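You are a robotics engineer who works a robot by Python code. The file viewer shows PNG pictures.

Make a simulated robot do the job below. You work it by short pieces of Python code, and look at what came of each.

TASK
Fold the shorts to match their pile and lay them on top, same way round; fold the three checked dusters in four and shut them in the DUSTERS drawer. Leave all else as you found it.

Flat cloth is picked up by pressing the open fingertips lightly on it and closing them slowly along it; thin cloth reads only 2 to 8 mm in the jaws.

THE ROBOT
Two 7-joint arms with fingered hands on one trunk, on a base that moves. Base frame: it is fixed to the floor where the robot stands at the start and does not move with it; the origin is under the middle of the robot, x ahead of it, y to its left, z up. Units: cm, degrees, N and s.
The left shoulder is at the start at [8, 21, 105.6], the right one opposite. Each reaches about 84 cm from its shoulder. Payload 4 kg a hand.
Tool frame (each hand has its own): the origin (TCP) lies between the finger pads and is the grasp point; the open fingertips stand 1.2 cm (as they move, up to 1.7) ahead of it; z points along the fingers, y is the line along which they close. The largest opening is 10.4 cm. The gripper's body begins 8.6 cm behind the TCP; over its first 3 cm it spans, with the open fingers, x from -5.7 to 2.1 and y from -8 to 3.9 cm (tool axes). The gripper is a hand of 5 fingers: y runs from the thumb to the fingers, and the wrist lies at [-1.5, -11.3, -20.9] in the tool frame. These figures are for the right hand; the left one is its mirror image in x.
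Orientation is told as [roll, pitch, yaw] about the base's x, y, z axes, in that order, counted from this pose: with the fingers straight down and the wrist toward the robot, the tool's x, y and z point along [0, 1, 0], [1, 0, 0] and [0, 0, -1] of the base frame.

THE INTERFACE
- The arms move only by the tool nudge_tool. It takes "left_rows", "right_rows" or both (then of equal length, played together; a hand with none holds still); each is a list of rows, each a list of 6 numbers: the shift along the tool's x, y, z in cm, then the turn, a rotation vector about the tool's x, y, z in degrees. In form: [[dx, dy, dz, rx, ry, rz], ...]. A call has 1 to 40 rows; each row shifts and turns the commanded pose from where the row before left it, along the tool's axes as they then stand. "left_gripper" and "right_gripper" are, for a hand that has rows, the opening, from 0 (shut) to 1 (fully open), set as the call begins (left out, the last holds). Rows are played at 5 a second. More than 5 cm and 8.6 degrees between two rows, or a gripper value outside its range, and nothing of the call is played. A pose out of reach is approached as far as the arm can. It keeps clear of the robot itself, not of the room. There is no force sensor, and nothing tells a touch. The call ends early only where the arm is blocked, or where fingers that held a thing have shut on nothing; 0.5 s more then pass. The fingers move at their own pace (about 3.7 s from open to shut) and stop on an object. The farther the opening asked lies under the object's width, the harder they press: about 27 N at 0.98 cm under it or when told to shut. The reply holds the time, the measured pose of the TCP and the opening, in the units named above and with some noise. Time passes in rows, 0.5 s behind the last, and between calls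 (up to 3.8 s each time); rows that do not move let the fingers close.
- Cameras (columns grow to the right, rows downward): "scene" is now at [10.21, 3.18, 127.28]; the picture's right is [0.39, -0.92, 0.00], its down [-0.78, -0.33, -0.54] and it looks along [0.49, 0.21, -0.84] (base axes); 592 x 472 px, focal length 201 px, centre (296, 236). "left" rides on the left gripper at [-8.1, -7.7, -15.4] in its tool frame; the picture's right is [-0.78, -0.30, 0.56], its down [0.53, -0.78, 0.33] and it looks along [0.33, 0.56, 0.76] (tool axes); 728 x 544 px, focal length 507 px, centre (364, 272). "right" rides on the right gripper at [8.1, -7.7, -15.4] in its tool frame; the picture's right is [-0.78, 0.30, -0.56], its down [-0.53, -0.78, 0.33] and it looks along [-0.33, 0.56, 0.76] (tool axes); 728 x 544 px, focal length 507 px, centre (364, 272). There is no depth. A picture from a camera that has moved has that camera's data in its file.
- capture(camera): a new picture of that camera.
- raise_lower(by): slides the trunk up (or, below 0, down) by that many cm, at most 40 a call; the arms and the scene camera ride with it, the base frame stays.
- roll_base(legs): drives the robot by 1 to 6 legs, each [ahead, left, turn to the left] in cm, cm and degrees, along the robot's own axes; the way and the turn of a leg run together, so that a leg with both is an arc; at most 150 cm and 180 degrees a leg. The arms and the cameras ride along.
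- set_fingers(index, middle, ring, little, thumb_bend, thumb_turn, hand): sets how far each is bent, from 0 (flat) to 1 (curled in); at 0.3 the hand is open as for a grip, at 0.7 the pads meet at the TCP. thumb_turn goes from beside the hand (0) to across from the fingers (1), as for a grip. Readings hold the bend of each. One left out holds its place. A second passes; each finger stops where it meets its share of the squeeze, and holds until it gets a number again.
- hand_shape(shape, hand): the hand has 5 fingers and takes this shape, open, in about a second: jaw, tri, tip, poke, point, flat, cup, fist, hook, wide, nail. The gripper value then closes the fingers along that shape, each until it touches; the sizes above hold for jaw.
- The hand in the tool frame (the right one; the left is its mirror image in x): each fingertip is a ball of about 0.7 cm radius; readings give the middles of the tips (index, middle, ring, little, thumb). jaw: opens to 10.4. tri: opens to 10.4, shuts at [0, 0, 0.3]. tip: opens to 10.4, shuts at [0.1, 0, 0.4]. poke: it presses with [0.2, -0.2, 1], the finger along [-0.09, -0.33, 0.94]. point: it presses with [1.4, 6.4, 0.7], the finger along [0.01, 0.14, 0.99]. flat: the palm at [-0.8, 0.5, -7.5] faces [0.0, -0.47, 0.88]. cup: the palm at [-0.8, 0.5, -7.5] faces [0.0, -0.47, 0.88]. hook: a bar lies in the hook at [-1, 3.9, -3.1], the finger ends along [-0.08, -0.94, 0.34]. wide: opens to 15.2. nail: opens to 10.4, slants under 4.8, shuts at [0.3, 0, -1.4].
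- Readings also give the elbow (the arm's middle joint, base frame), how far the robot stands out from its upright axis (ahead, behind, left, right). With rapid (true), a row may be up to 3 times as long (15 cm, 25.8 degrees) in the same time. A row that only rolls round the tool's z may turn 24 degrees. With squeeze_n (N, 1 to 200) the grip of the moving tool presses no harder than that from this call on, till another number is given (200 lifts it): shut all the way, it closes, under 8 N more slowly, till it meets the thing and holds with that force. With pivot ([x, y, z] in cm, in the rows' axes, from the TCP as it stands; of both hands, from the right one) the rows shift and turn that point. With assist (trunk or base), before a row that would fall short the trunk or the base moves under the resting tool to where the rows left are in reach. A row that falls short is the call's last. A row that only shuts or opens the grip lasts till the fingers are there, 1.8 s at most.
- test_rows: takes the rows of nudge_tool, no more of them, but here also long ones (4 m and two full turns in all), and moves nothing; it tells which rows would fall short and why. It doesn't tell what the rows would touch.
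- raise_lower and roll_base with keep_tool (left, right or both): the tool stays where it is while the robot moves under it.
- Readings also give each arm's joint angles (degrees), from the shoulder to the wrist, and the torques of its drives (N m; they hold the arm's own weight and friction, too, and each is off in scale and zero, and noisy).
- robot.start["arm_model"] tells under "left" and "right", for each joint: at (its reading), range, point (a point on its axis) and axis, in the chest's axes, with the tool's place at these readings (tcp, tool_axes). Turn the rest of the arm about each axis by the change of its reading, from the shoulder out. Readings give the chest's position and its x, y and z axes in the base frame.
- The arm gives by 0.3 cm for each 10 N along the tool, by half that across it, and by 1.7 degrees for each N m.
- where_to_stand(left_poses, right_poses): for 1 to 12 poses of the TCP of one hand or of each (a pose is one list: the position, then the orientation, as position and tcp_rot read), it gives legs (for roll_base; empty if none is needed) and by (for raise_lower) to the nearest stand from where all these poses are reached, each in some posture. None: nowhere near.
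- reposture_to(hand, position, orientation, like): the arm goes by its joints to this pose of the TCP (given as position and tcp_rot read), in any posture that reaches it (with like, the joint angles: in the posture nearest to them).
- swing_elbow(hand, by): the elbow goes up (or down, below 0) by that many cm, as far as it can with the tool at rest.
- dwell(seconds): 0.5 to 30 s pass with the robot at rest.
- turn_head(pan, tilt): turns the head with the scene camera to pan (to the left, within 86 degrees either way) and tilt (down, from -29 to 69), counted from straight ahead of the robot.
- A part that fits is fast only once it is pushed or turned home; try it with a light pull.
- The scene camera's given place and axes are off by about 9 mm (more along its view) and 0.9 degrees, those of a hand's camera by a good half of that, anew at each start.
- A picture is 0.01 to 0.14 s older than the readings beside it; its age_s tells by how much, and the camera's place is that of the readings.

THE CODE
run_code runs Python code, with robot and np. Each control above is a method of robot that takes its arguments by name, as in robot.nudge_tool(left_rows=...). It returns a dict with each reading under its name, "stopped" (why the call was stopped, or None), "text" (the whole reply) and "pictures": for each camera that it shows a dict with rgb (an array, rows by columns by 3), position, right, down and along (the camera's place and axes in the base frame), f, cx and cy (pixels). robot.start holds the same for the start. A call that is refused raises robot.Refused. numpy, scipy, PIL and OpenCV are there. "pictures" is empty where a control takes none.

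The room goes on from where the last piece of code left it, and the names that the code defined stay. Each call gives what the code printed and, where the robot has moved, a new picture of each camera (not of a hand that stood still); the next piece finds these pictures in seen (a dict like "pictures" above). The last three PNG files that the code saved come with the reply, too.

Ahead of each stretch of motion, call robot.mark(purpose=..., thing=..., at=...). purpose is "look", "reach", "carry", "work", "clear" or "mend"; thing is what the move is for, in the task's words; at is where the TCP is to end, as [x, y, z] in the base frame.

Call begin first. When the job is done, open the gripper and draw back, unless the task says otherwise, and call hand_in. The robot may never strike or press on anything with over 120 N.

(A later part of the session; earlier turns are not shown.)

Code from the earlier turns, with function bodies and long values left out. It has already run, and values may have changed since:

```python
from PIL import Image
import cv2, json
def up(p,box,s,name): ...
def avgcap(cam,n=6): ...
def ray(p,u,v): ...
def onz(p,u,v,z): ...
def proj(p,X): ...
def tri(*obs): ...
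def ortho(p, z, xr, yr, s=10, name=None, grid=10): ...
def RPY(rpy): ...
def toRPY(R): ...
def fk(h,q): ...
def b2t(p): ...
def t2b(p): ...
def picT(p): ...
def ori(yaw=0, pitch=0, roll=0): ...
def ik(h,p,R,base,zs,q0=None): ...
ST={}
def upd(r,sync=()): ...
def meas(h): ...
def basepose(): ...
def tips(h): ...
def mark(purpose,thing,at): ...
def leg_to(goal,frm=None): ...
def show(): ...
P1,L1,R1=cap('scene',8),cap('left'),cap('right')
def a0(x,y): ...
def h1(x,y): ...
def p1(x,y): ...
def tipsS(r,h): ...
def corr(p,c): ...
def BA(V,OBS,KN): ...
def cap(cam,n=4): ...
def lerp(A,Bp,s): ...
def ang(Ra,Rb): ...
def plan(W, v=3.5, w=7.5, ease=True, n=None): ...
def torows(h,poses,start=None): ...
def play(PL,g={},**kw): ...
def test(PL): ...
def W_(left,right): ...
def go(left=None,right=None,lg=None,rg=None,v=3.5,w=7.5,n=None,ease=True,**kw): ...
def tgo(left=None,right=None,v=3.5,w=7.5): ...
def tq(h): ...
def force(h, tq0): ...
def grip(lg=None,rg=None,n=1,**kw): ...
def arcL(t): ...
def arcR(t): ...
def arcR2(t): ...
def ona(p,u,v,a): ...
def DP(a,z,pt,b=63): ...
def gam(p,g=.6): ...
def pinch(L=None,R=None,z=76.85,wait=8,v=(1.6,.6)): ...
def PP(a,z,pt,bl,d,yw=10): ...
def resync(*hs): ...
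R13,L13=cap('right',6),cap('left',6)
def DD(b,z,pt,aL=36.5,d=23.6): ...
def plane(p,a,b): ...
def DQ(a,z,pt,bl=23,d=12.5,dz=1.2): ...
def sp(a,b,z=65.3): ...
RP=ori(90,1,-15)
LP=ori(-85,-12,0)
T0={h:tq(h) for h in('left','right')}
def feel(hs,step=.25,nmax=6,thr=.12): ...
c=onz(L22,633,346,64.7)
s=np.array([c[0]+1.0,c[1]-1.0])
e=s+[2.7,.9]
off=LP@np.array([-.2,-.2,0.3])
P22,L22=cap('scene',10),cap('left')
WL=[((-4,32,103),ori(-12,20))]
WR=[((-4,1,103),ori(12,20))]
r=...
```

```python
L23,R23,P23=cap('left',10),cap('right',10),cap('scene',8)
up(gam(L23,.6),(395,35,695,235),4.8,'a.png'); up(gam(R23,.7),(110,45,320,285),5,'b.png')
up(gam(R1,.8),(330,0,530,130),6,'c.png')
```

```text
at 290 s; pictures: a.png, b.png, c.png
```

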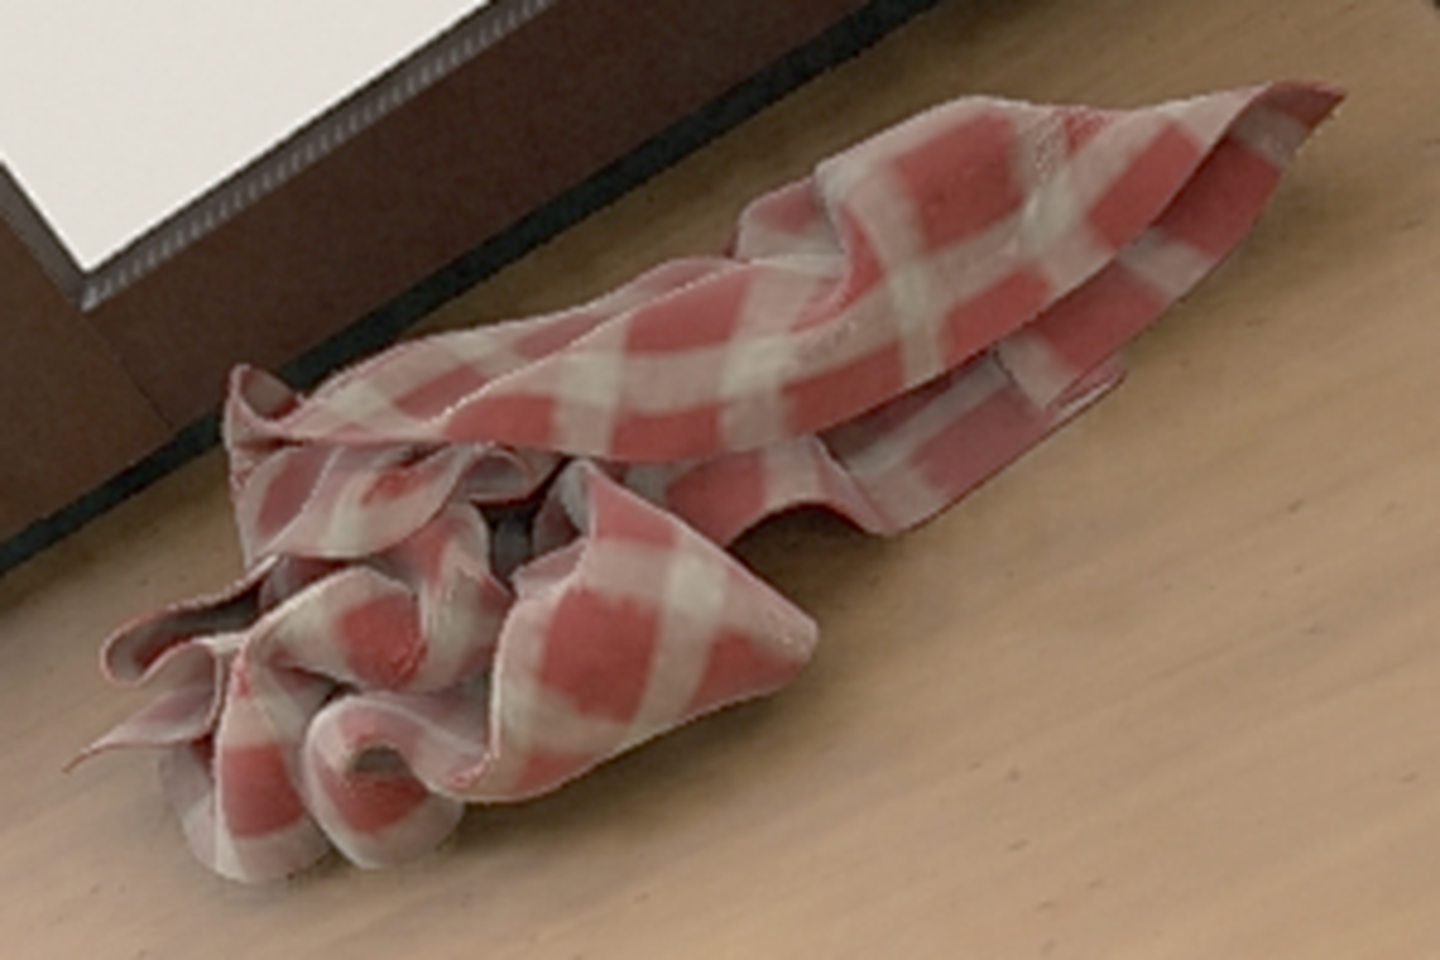

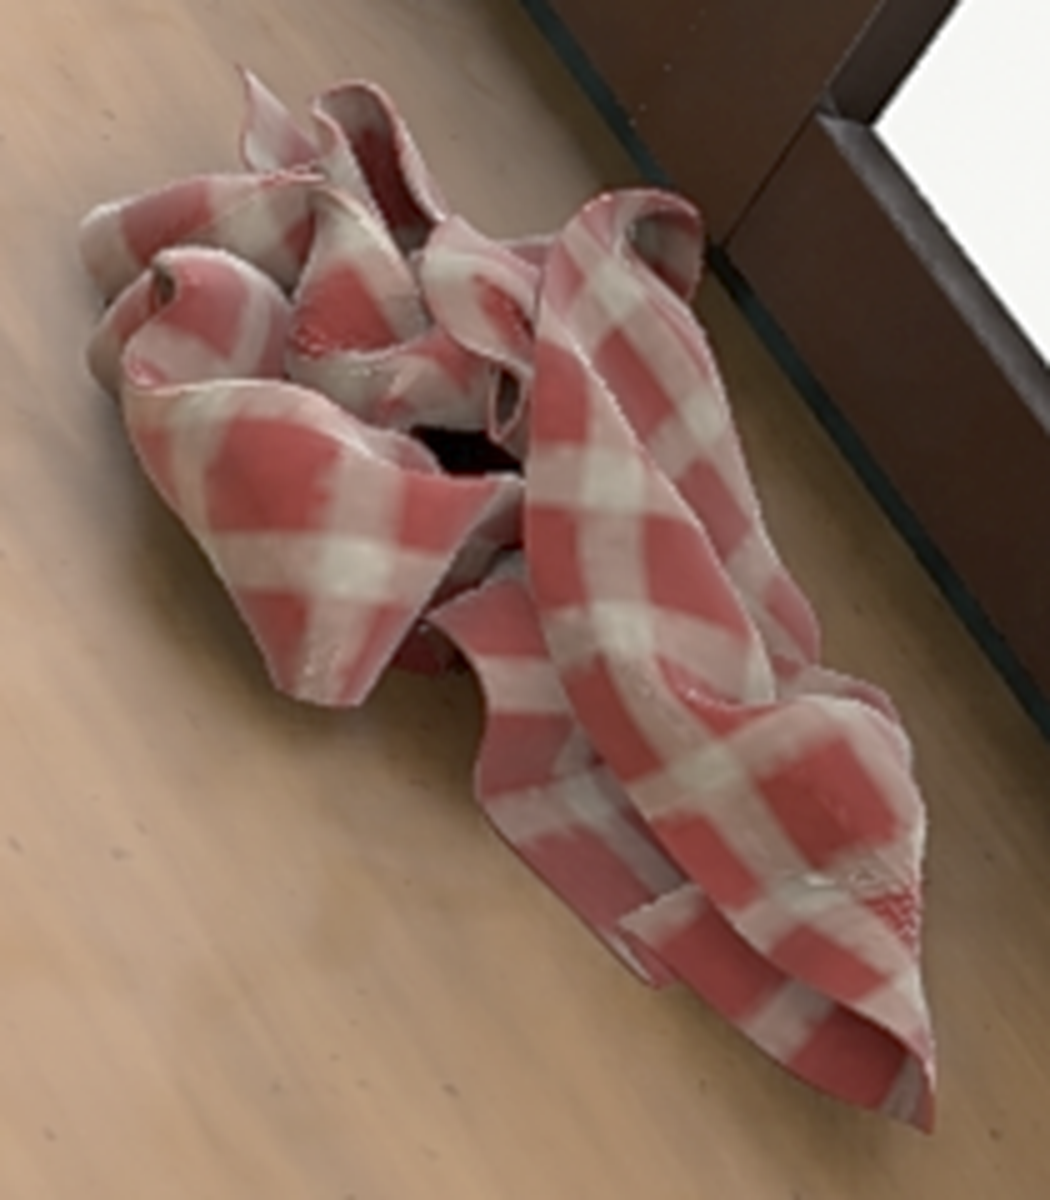

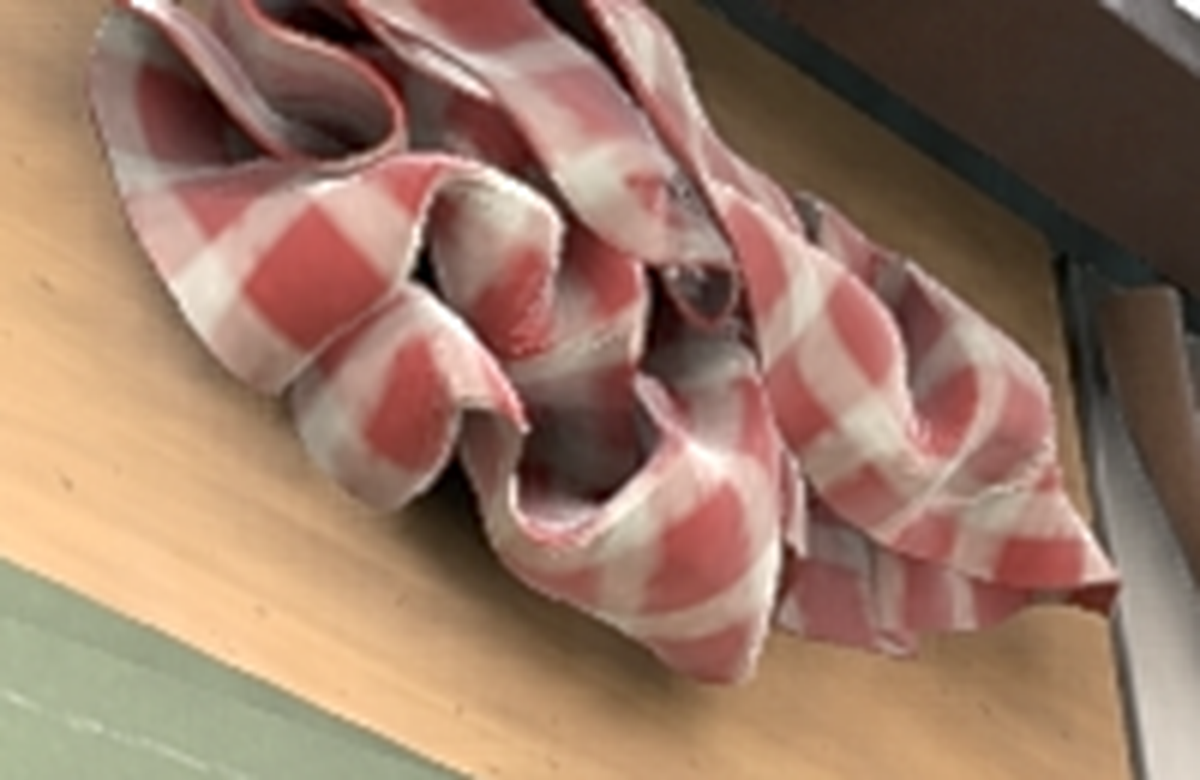

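```python
def l(x,y): return (L23,395+x/4.8,35+y/4.8)
def r_(x,y): return (R23,110+x/5,45+y/5)
print('a tip',tri(l(1347,92),r_(930,1133)))
print('a top fold',tri(l(1275,85),r_(925,1055)))
print('a top edge 1',tri(l(1090,268),r_(770,965)))
print('a top edge 2',tri(l(925,380),r_(645,812)))
print('a top edge 3',tri(l(755,448),r_(550,655)))
print('a low edge 1',tri(l(1185,290),r_(770,1050)))
print('a low pleat',tri(l(1045,410),r_(620,915)))
print('b tip',tri(l(66,772),r_(240,65)))
print('b edge low',tri(l(205,735),r_(245,160)))
print('b loop',tri(l(103,660),r_(360,82)))
print('b turn',tri(l(200,640),r_(315,110)))
print('back loop',tri(l(238,367),r_(660,190)))
a=ortho(gam(L23,.6),79,(48,74),(-34,-2),22,grid=5); b=ortho(gam(R23,.7),79,(48,74),(-34,-2),22,grid=5)
Image.fromarray(np.hstack([a,b])).save('a.png')
up(gam(R13,.7),(430,110,570,220),8,'b.png')
```

```text
a tip (array([ 59.42, -30.18,  77.87]), [0.04, 0.04])
a top fold (array([ 59.14, -29.24,  78.9 ]), [0.01, 0.01])
a top edge 1 (array([ 59.31, -25.83,  77.21]), [0.12, 0.12])
a top edge 2 (array([ 57.98, -22.77,  77.79]), [0.01, 0.01])
a top edge 3 (array([ 57.17, -19.93,  78.72]), [0.05, 0.05])
a low edge 1 (array([ 59.21, -26.96,  76.04]), [0.0, 0.0])
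a low pleat (array([ 57.  , -24.21,  76.78]), [0.05, 0.05])
b tip (array([59.88, -4.41, 78.23]), [0.04, 0.04])
b edge low (array([57.33, -8.43, 79.03]), [0.07, 0.07])
b loop (array([60.69, -6.41, 79.75]), [0.05, 0.05])
b turn (array([56.95, -9.73, 81.25]), [0.08, 0.08])
back loop (array([ 62.99, -11.76,  82.59]), [0.11, 0.11])
at 290 s; pictures: a.png, b.png
```

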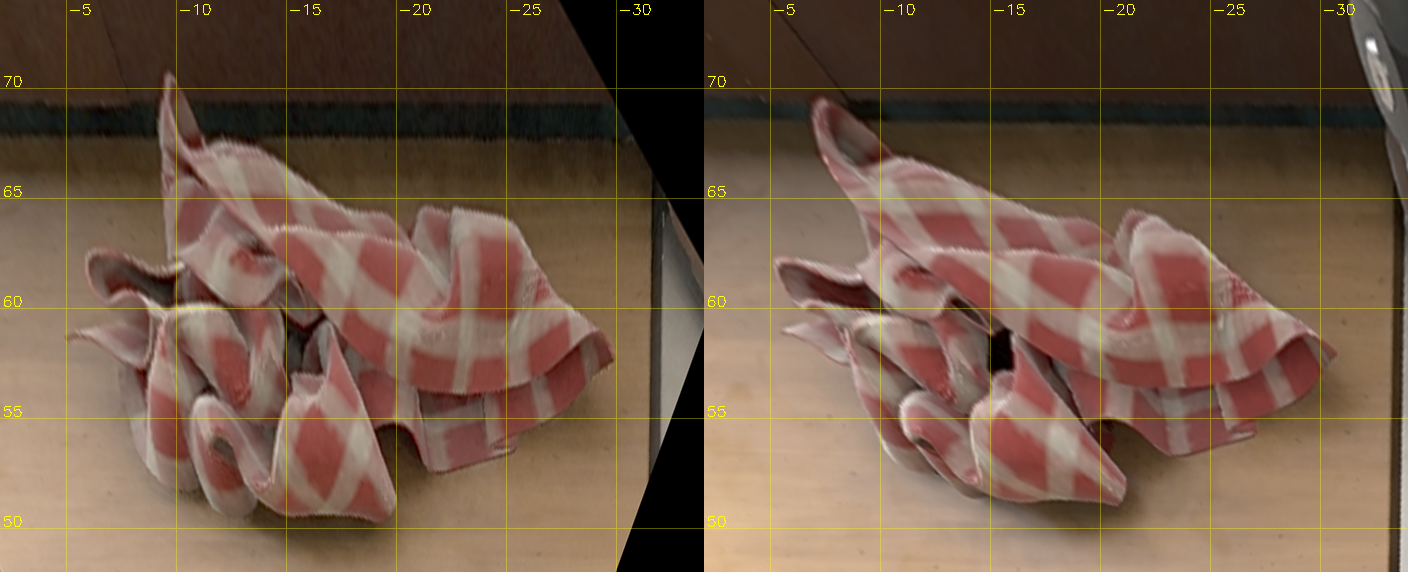

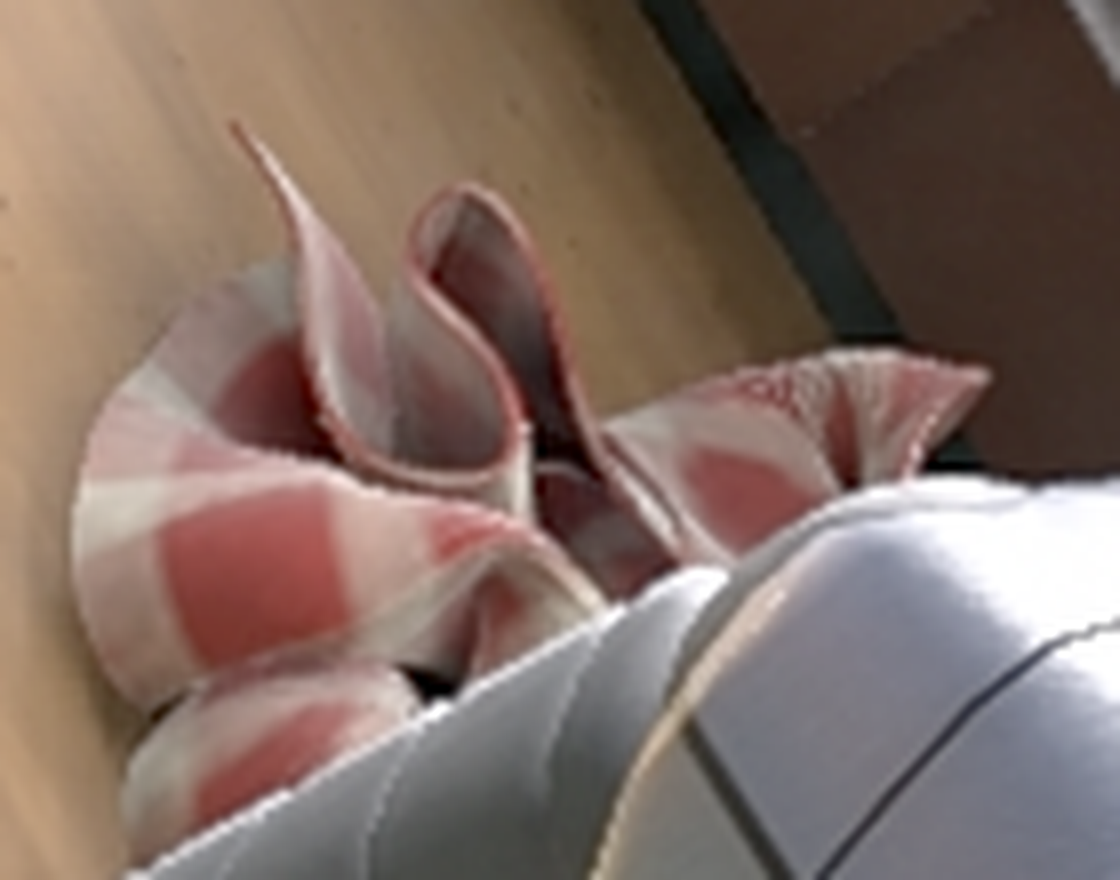

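```python
RG=ori(15,12)
r=tgo(right=[((57.5,-28.5,85),RG),((60,-28.1,77.7),RG)])
if 'every row' in r['text']:
    mark('reach','red duster',(60,-28.1,77.7))
    go(right=[((58.3,-28.6,84.5),RG)],left=[((38,-3,92),ori(-15,20))],rg=.42,v=3); show()
    R24,L24=cap('right'),cap('left')
    print(proj(R24,[[59.42,-30.18,77.87]]))
```

```text
TEST 10 rows: every row is in reach
right fingertips at the last pose, as now bent (base frame): [[104.9, -12.2, 77.8], [105.1, -13.9, 77.8], [105.4, -15.6, 78.1], [105.4, -17.0, 79.4], [99.4, -13.5, 76.7]]
t 293.1 base [-12.92 -50.09  25.  ] chest z 115.28
left [38.09 -2.97 91.86] z [ 0.33 -0.09 -0.94] y [ 0.91 -0.24  0.34] w 4.27 err [ 0.09  0.03 -0.14] q [ 30.  50. -25.  67.  59. -70. -43.] elb [-2.89 -9.73 94.5 ]
right [ 58.33 -28.6   84.38] z [ 0.2   0.05 -0.98] y [0.94 0.25 0.21] w 4.35 err [ 0.03 -0.   -0.12] q [-17.  52.  10.  49. -26. -54.  24.] elb [ 19.39 -50.59  95.3 ]
[[314.9  433.58]]
at 293 s; pictures: scene, right, left
```

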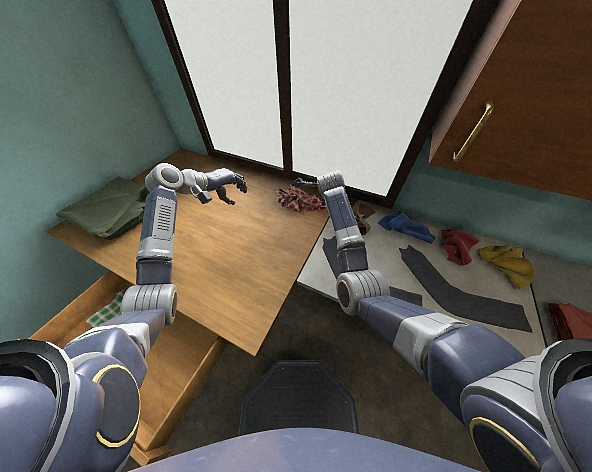

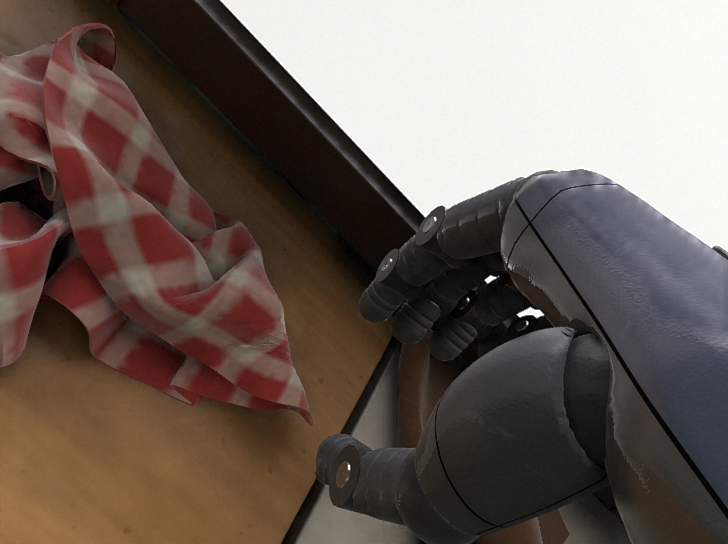

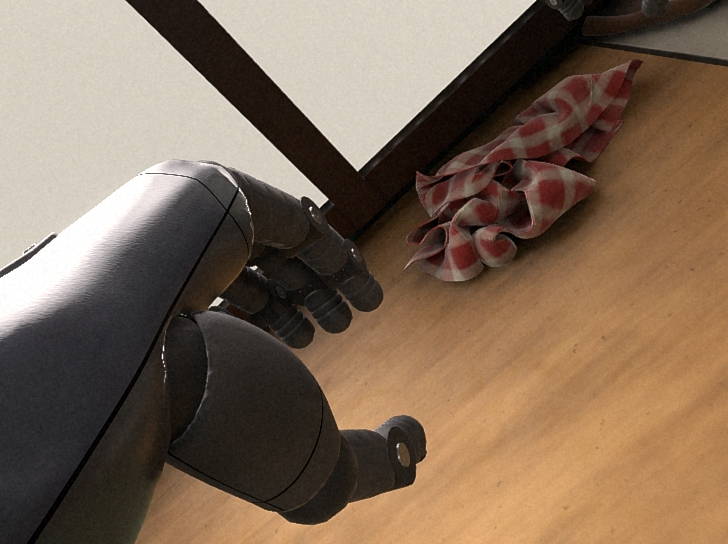

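```python
t=tri((R24,311,424),(L24,642,61),(R23,296,271.6)); print(t)
g=np.array([t[0][0]+.4,t[0][1]+2.1,77.9])
go(right=[(g+[-.6,-.15,3],RG),(g,RG)],v=[2,1.2])
print(tips('right'))
Ra=cap('right',2); up(Ra,(200,200,560,520),2.5,'a.png')
mark('work','red duster',g)
grip(rg=0,n=8); print(ST['right_fingertips'])
```

```text
(array([ 59.83, -30.  ,  77.58]), [0.12, 0.11, 0.08])
[[ 62.92 -26.74  78.05]
 [ 63.37 -28.33  78.07]
 [ 63.9  -29.84  78.42]
 [ 64.13 -31.22  79.73]
 [ 57.63 -28.73  76.9 ]]
[[0.78, 0.48, 0.54], [-1.08, 0.46, 0.65], [-2.82, 0.02, -0.05], [-4.31, 0.13, -1.23], [0.04, -0.51, 0.43]]
at 299 s; pictures: scene, right, a.png
```

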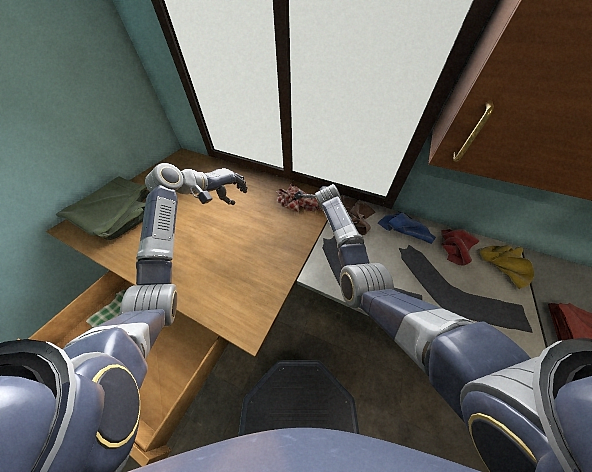

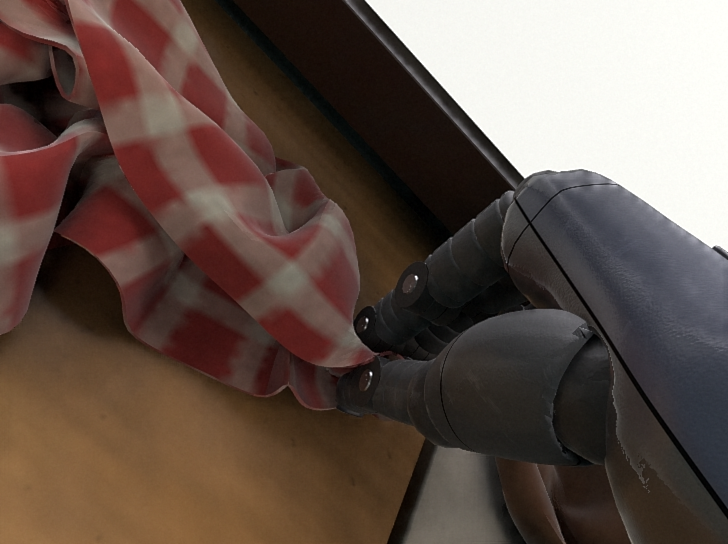

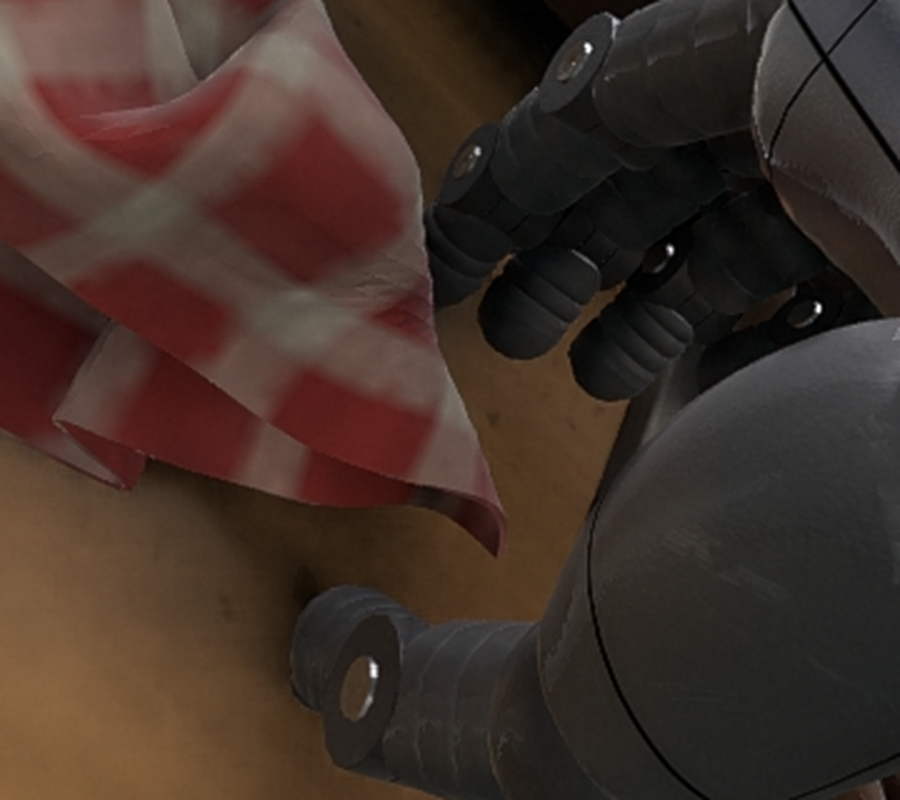

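```python
mark('carry','red duster',(45,-29,97))
go(right=[((59.5,-28,82),RG),((45,-29,97),ori(20,15))],v=[1.6,2.5]); show()
R25,L25,P25=cap('right',6),cap('left',6),cap('scene',8)
```

```text
t 301.5 base [-12.92 -50.09  25.  ] chest z 115.29
left [38.11 -2.98 91.85] z [ 0.33 -0.09 -0.94] y [ 0.91 -0.24  0.34] w 4.27 err [ 0.11  0.02 -0.15] q [ 29.  50. -25.  67.  59. -70. -43.] elb [-2.79 -9.72 94.6 ]
right [ 44.97 -29.09  96.9 ] z [ 0.24  0.09 -0.97] y [0.91 0.33 0.26] w 0.0 err [-0.03 -0.09 -0.1 ] q [-28.  44.   8.  89. -25. -84.  17.] elb [ 14.56 -50.1   92.5 ]
at 302 s; pictures: scene, right
```

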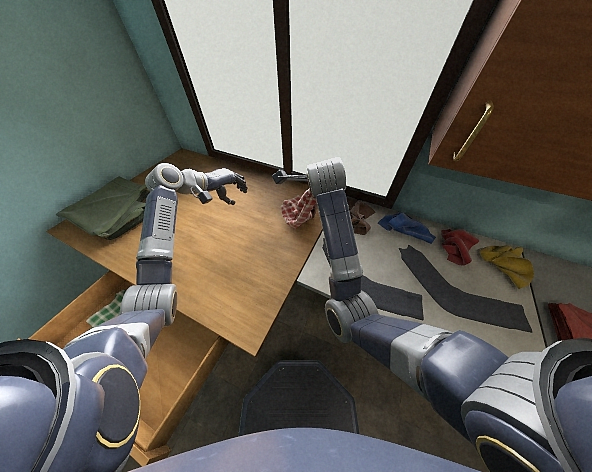

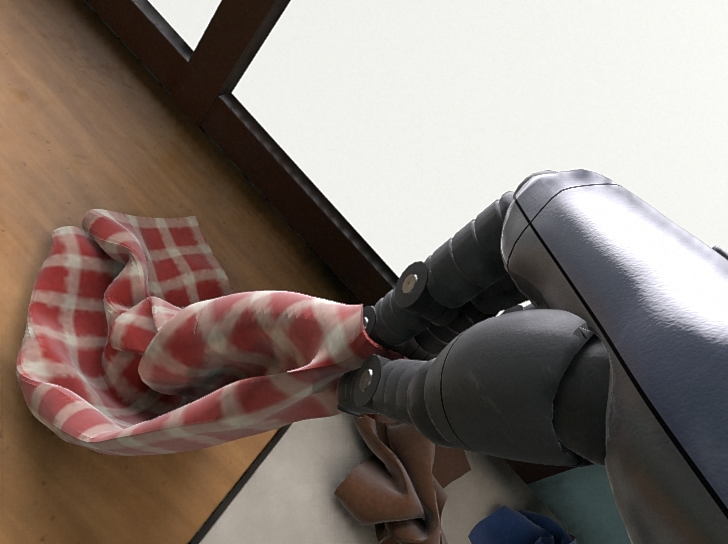

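```python
up(gam(R25,.7),(0,185,400,475),3.5,'a.png'); up(gam(L25,.6),(400,0,728,280),4,'b.png'); up(gam(P25,.7),(265,170,335,240),13,'c.png')
```

```text
at 302 s; pictures: a.png, b.png, c.png
```

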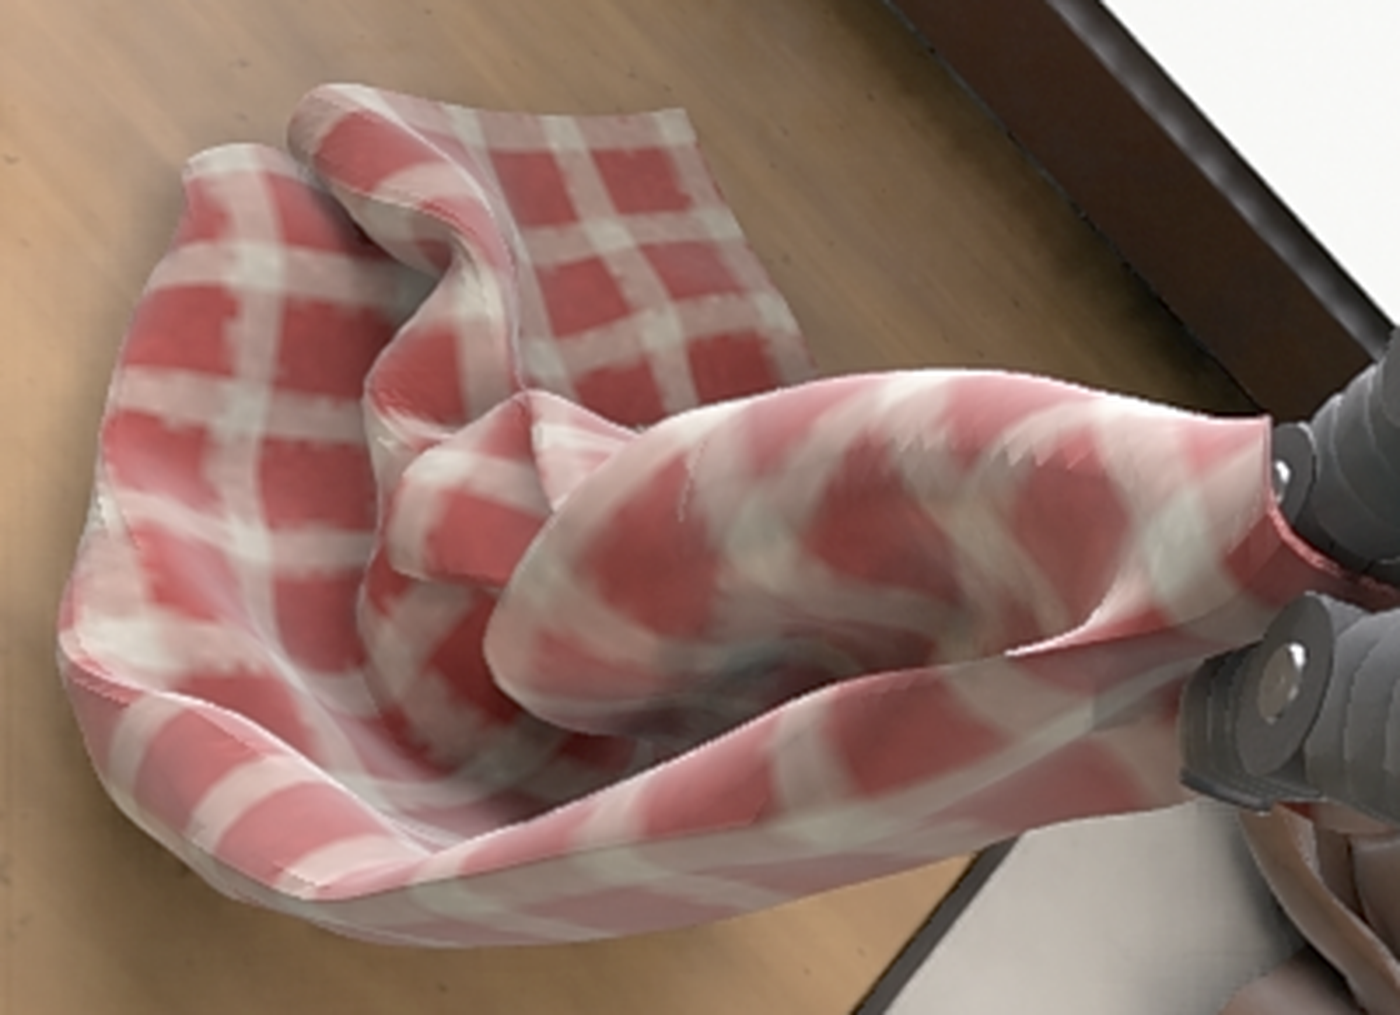

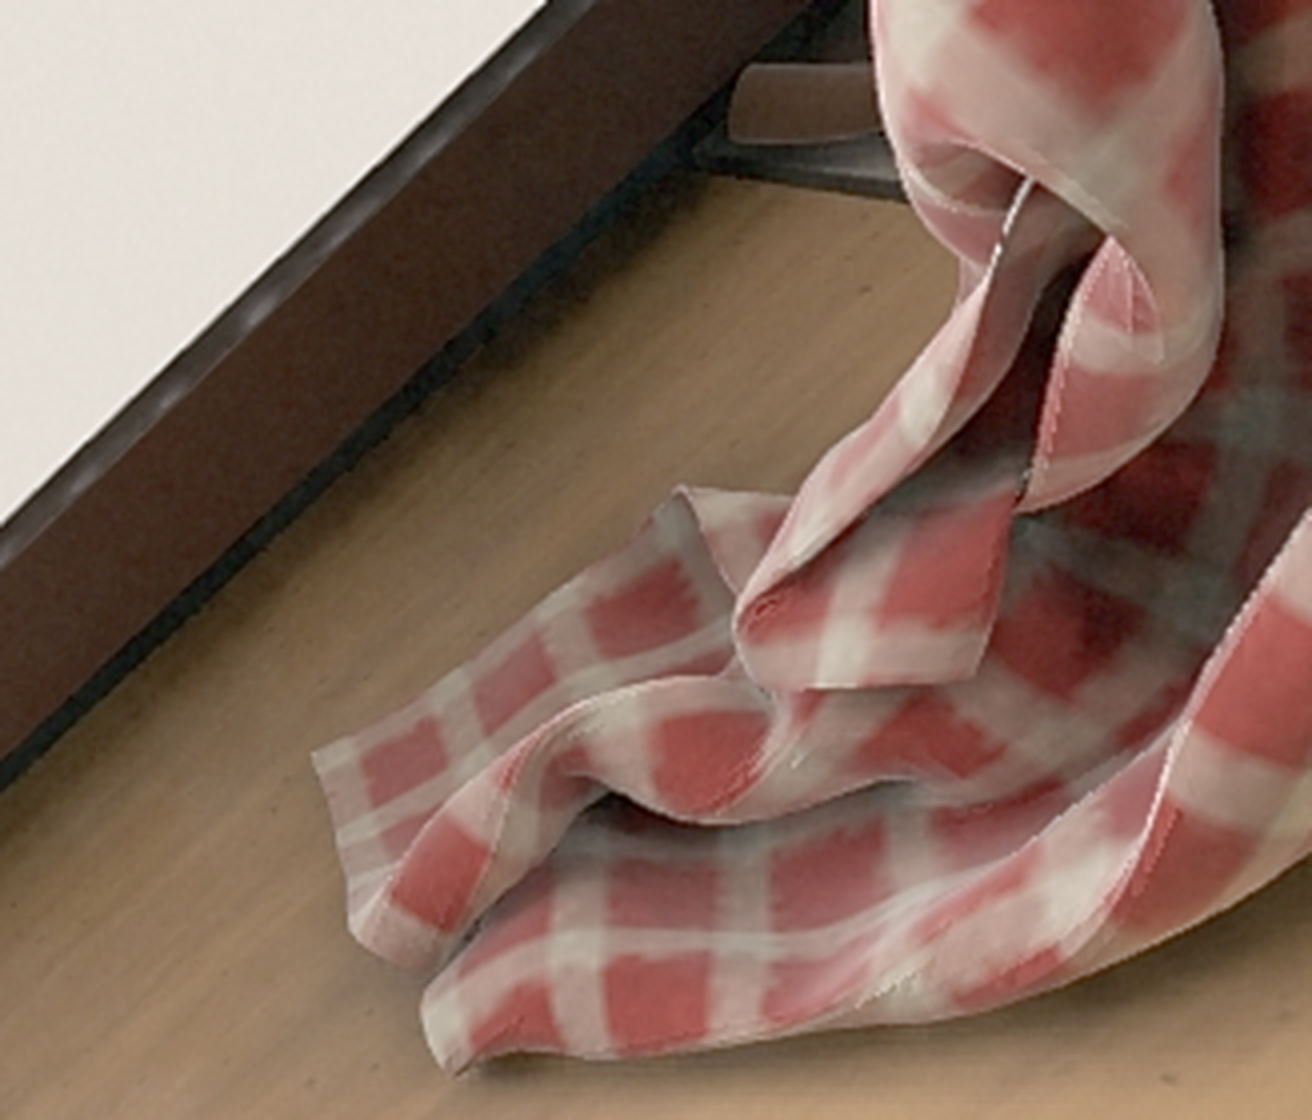

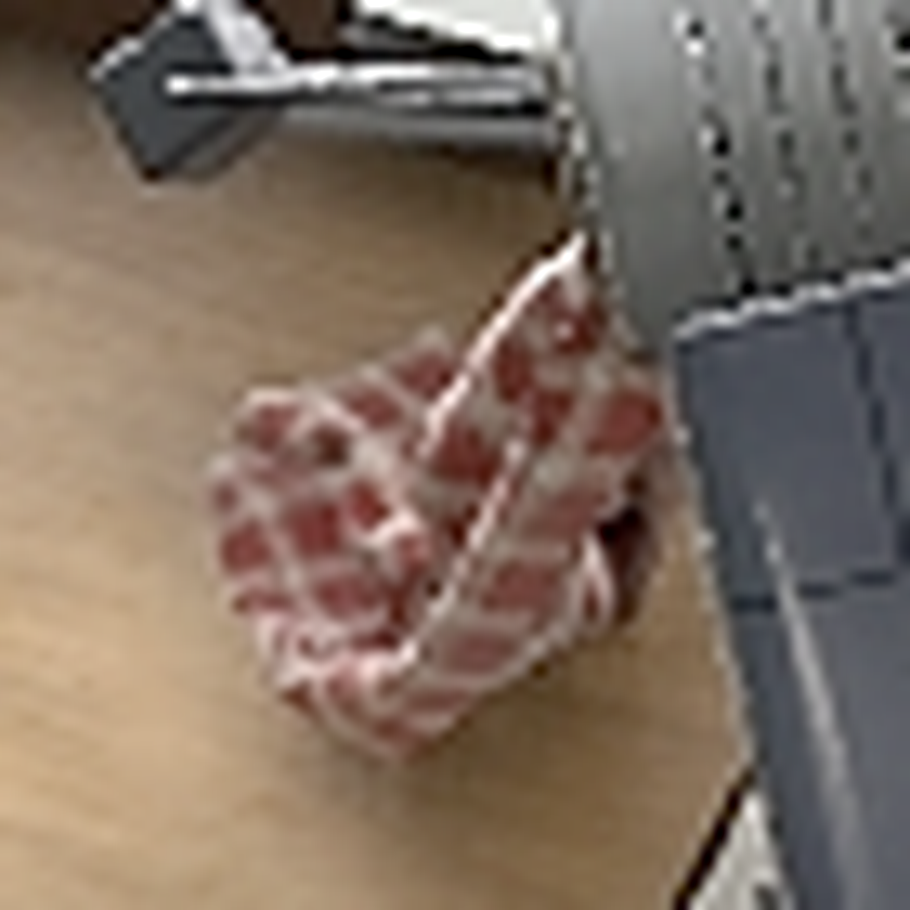

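```python
def l(x,y): return (L25,400+x/4,y/4)
def r_(x,y): return (R25,x/3.5,185+y/3.5)
def epi(obs,p,name,box,s,g=.7,rng=(10,70)):
    im=np.array(Image.fromarray(gam(p,g)['rgb']).crop(box).resize((int((box[2]-box[0])*s),int((box[3]-box[1])*s)),Image.LANCZOS))
    for k,ob in enumerate(obs):
        o,d=ray(*ob); pts=(proj(p,o+np.outer(np.arange(*rng),d))-box[:2])*s
        cv2.polylines(im,[pts.astype(np.int32)],False,[(0,0,255),(0,200,0),(255,255,0),(0,255,255)][k%4],1)
    Image.fromarray(im).save(name)
epi([l(975,678),l(735,620),l(455,1075),l(1015,500)],R25,'a.png',(0,185,300,475),4)
print('d',tri(l(312,753),r_(682,108)))
print('c',tri(l(455,1075),r_(183,175)))
print('b',tri(l(975,678),r_(393,570)))
```

```text
d (array([ 63.82, -14.35,  76.64]), [0.01, 0.01])
c (array([ 52.69, -10.9 ,  76.68]), [0.02, 0.02])
b (array([ 48.23, -20.22,  79.98]), [0.06, 0.06])
at 302 s; pictures: a.png
```

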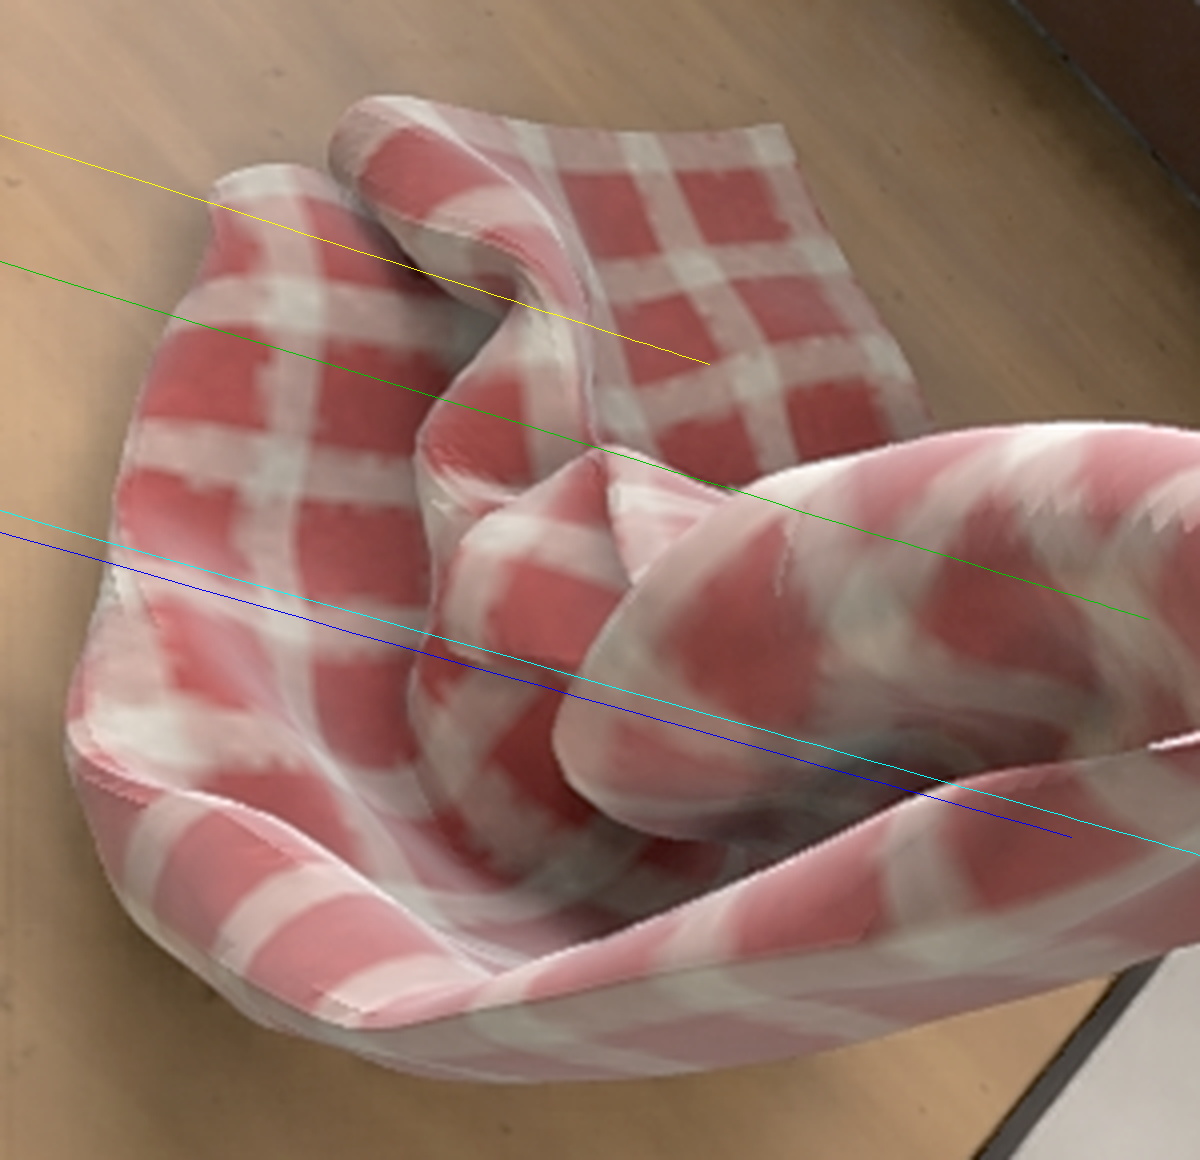

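```python
mark('carry','red duster',(36,-22,121))
upd(robot.raise_lower(by=14)); resync()
WR=[((36,-22,121),ori(25,25))]; WL=[((26,2,101),ori(-20,35,-10))]
r=tgo(left=WL,right=WR)
if 'every row' in r['text']:
    go(left=WL,right=WR,v=2); show()
    R26,L26,P26=cap('right',6),cap('left',6),cap('scene',8)
    up(gam(P26,.7),(230,130,360,280),7,'c.png')
```

```text
TEST 6 rows: every row is in reach
left fingertips at the last pose, as now bent (base frame): [[74.8, 20.0, 102.5], [75.8, 21.4, 102.3], [76.6, 22.8, 102.4], [77.1, 24.6, 103.3], [71.1, 22.8, 99.2]]
right fingertips at the last pose, as now bent (base frame): [[79.7, -2.6, 120.9], [80.2, -4.4, 120.8], [80.1, -6.2, 121.1], [80.2, -7.7, 122.3], [79.0, -3.5, 120.6]]
t 307.9 base [-12.92 -50.09  25.  ] chest z 129.36
left [ 26.     2.07 101.06] z [ 0.47 -0.36 -0.81] y [ 0.77 -0.28  0.58] w 4.27 err [0.   0.07 0.06] q [ 44.  41. -16.  57.  82. -87. -73.] elb [ -8.83 -10.62 105.6 ]
right [ 35.9  -21.97 121.07] z [ 0.38  0.17 -0.91] y [0.82 0.38 0.42] w 0.0 err [-0.1   0.03  0.07] q [-39.  52.  -1.  93. -34. -91.  22.] elb [ 12.8  -45.71 109.5 ]
at 312 s; pictures: scene, right, left, c.png
```

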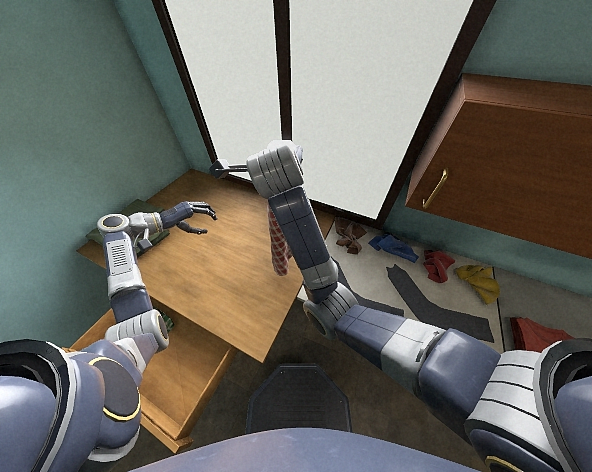

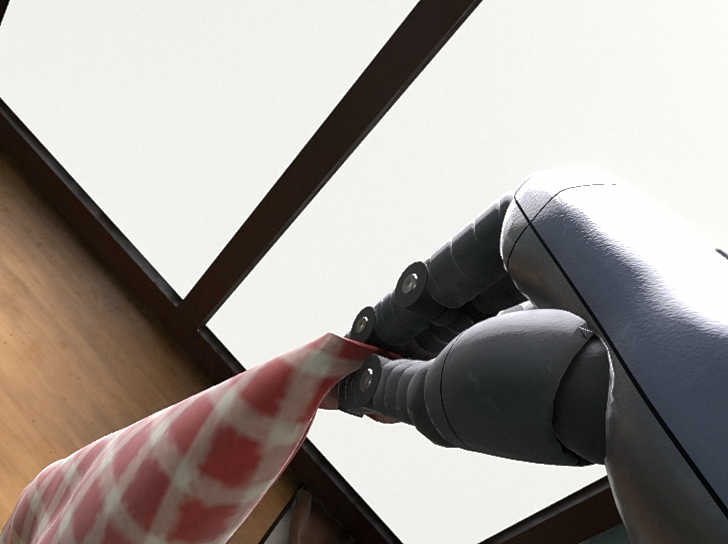

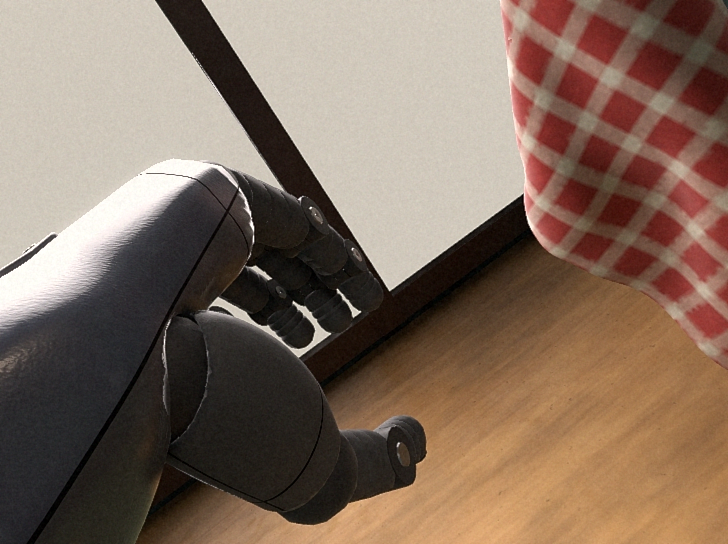

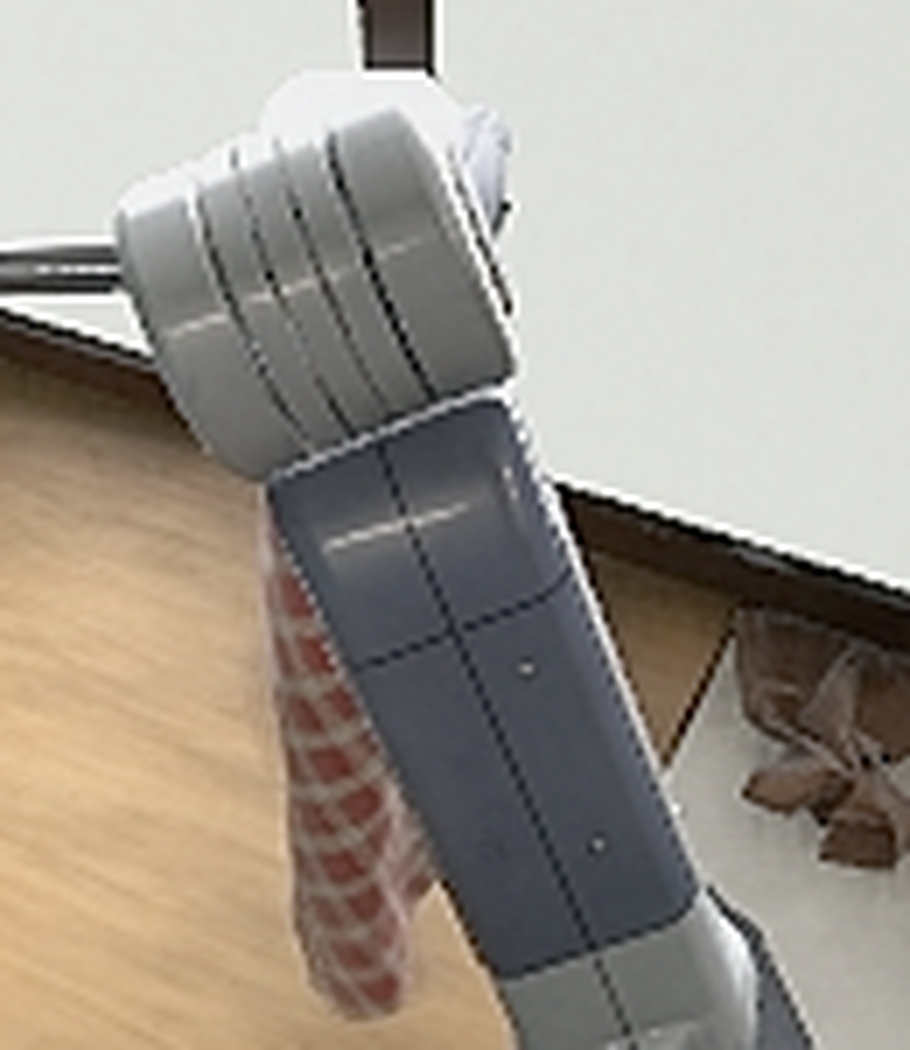

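```python
mark('carry','red duster',(36,-21,124))
WR=[((36,-21,124),ori(105,35))]; WL=[((28,1,99),ori(-30,30,-25))]
r=tgo(left=WL,right=WR)
if 'every row' in r['text']:
    go(left=WL,right=WR,v=2,w=6); upd(robot.dwell(seconds=1)); show()
    R26,L26,P26=cap('right',6),cap('left',6),cap('scene',8)
    up(gam(P26,.7),(230,130,360,280),7,'c.png')
```

```text
TEST 12 rows: every row is in reach
left fingertips at the last pose, as now bent (base frame): [[76.3, 18.4, 100.5], [77.6, 19.4, 99.8], [78.8, 20.5, 99.6], [80.0, 22.0, 100.1], [72.9, 21.9, 97.5]]
right fingertips at the last pose, as now bent (base frame): [[78.5, -1.9, 124.0], [80.4, -1.7, 123.9], [82.2, -2.2, 124.2], [83.7, -2.6, 125.3], [79.3, -2.7, 123.5]]
t 317.5 base [-12.92 -50.09  25.  ] chest z 129.32
left [28.1   1.15 99.09] z [ 0.19 -0.59 -0.79] y [ 0.75 -0.43  0.5 ] w 4.27 err [0.1  0.15 0.09] q [ 32.  69. -18.   4.  84. -99. -90.] elb [ -0.51  -4.73 116.7 ]
right [ 35.93 -21.   124.12] z [-0.15  0.56 -0.82] y [-0.21  0.79  0.58] w 0.0 err [-0.07 -0.    0.12] q [-16.  63.  16.  71.  53. -97. -50.] elb [ 22.02 -48.58 113.9 ]
at 318 s; pictures: scene, right, left, c.png
```

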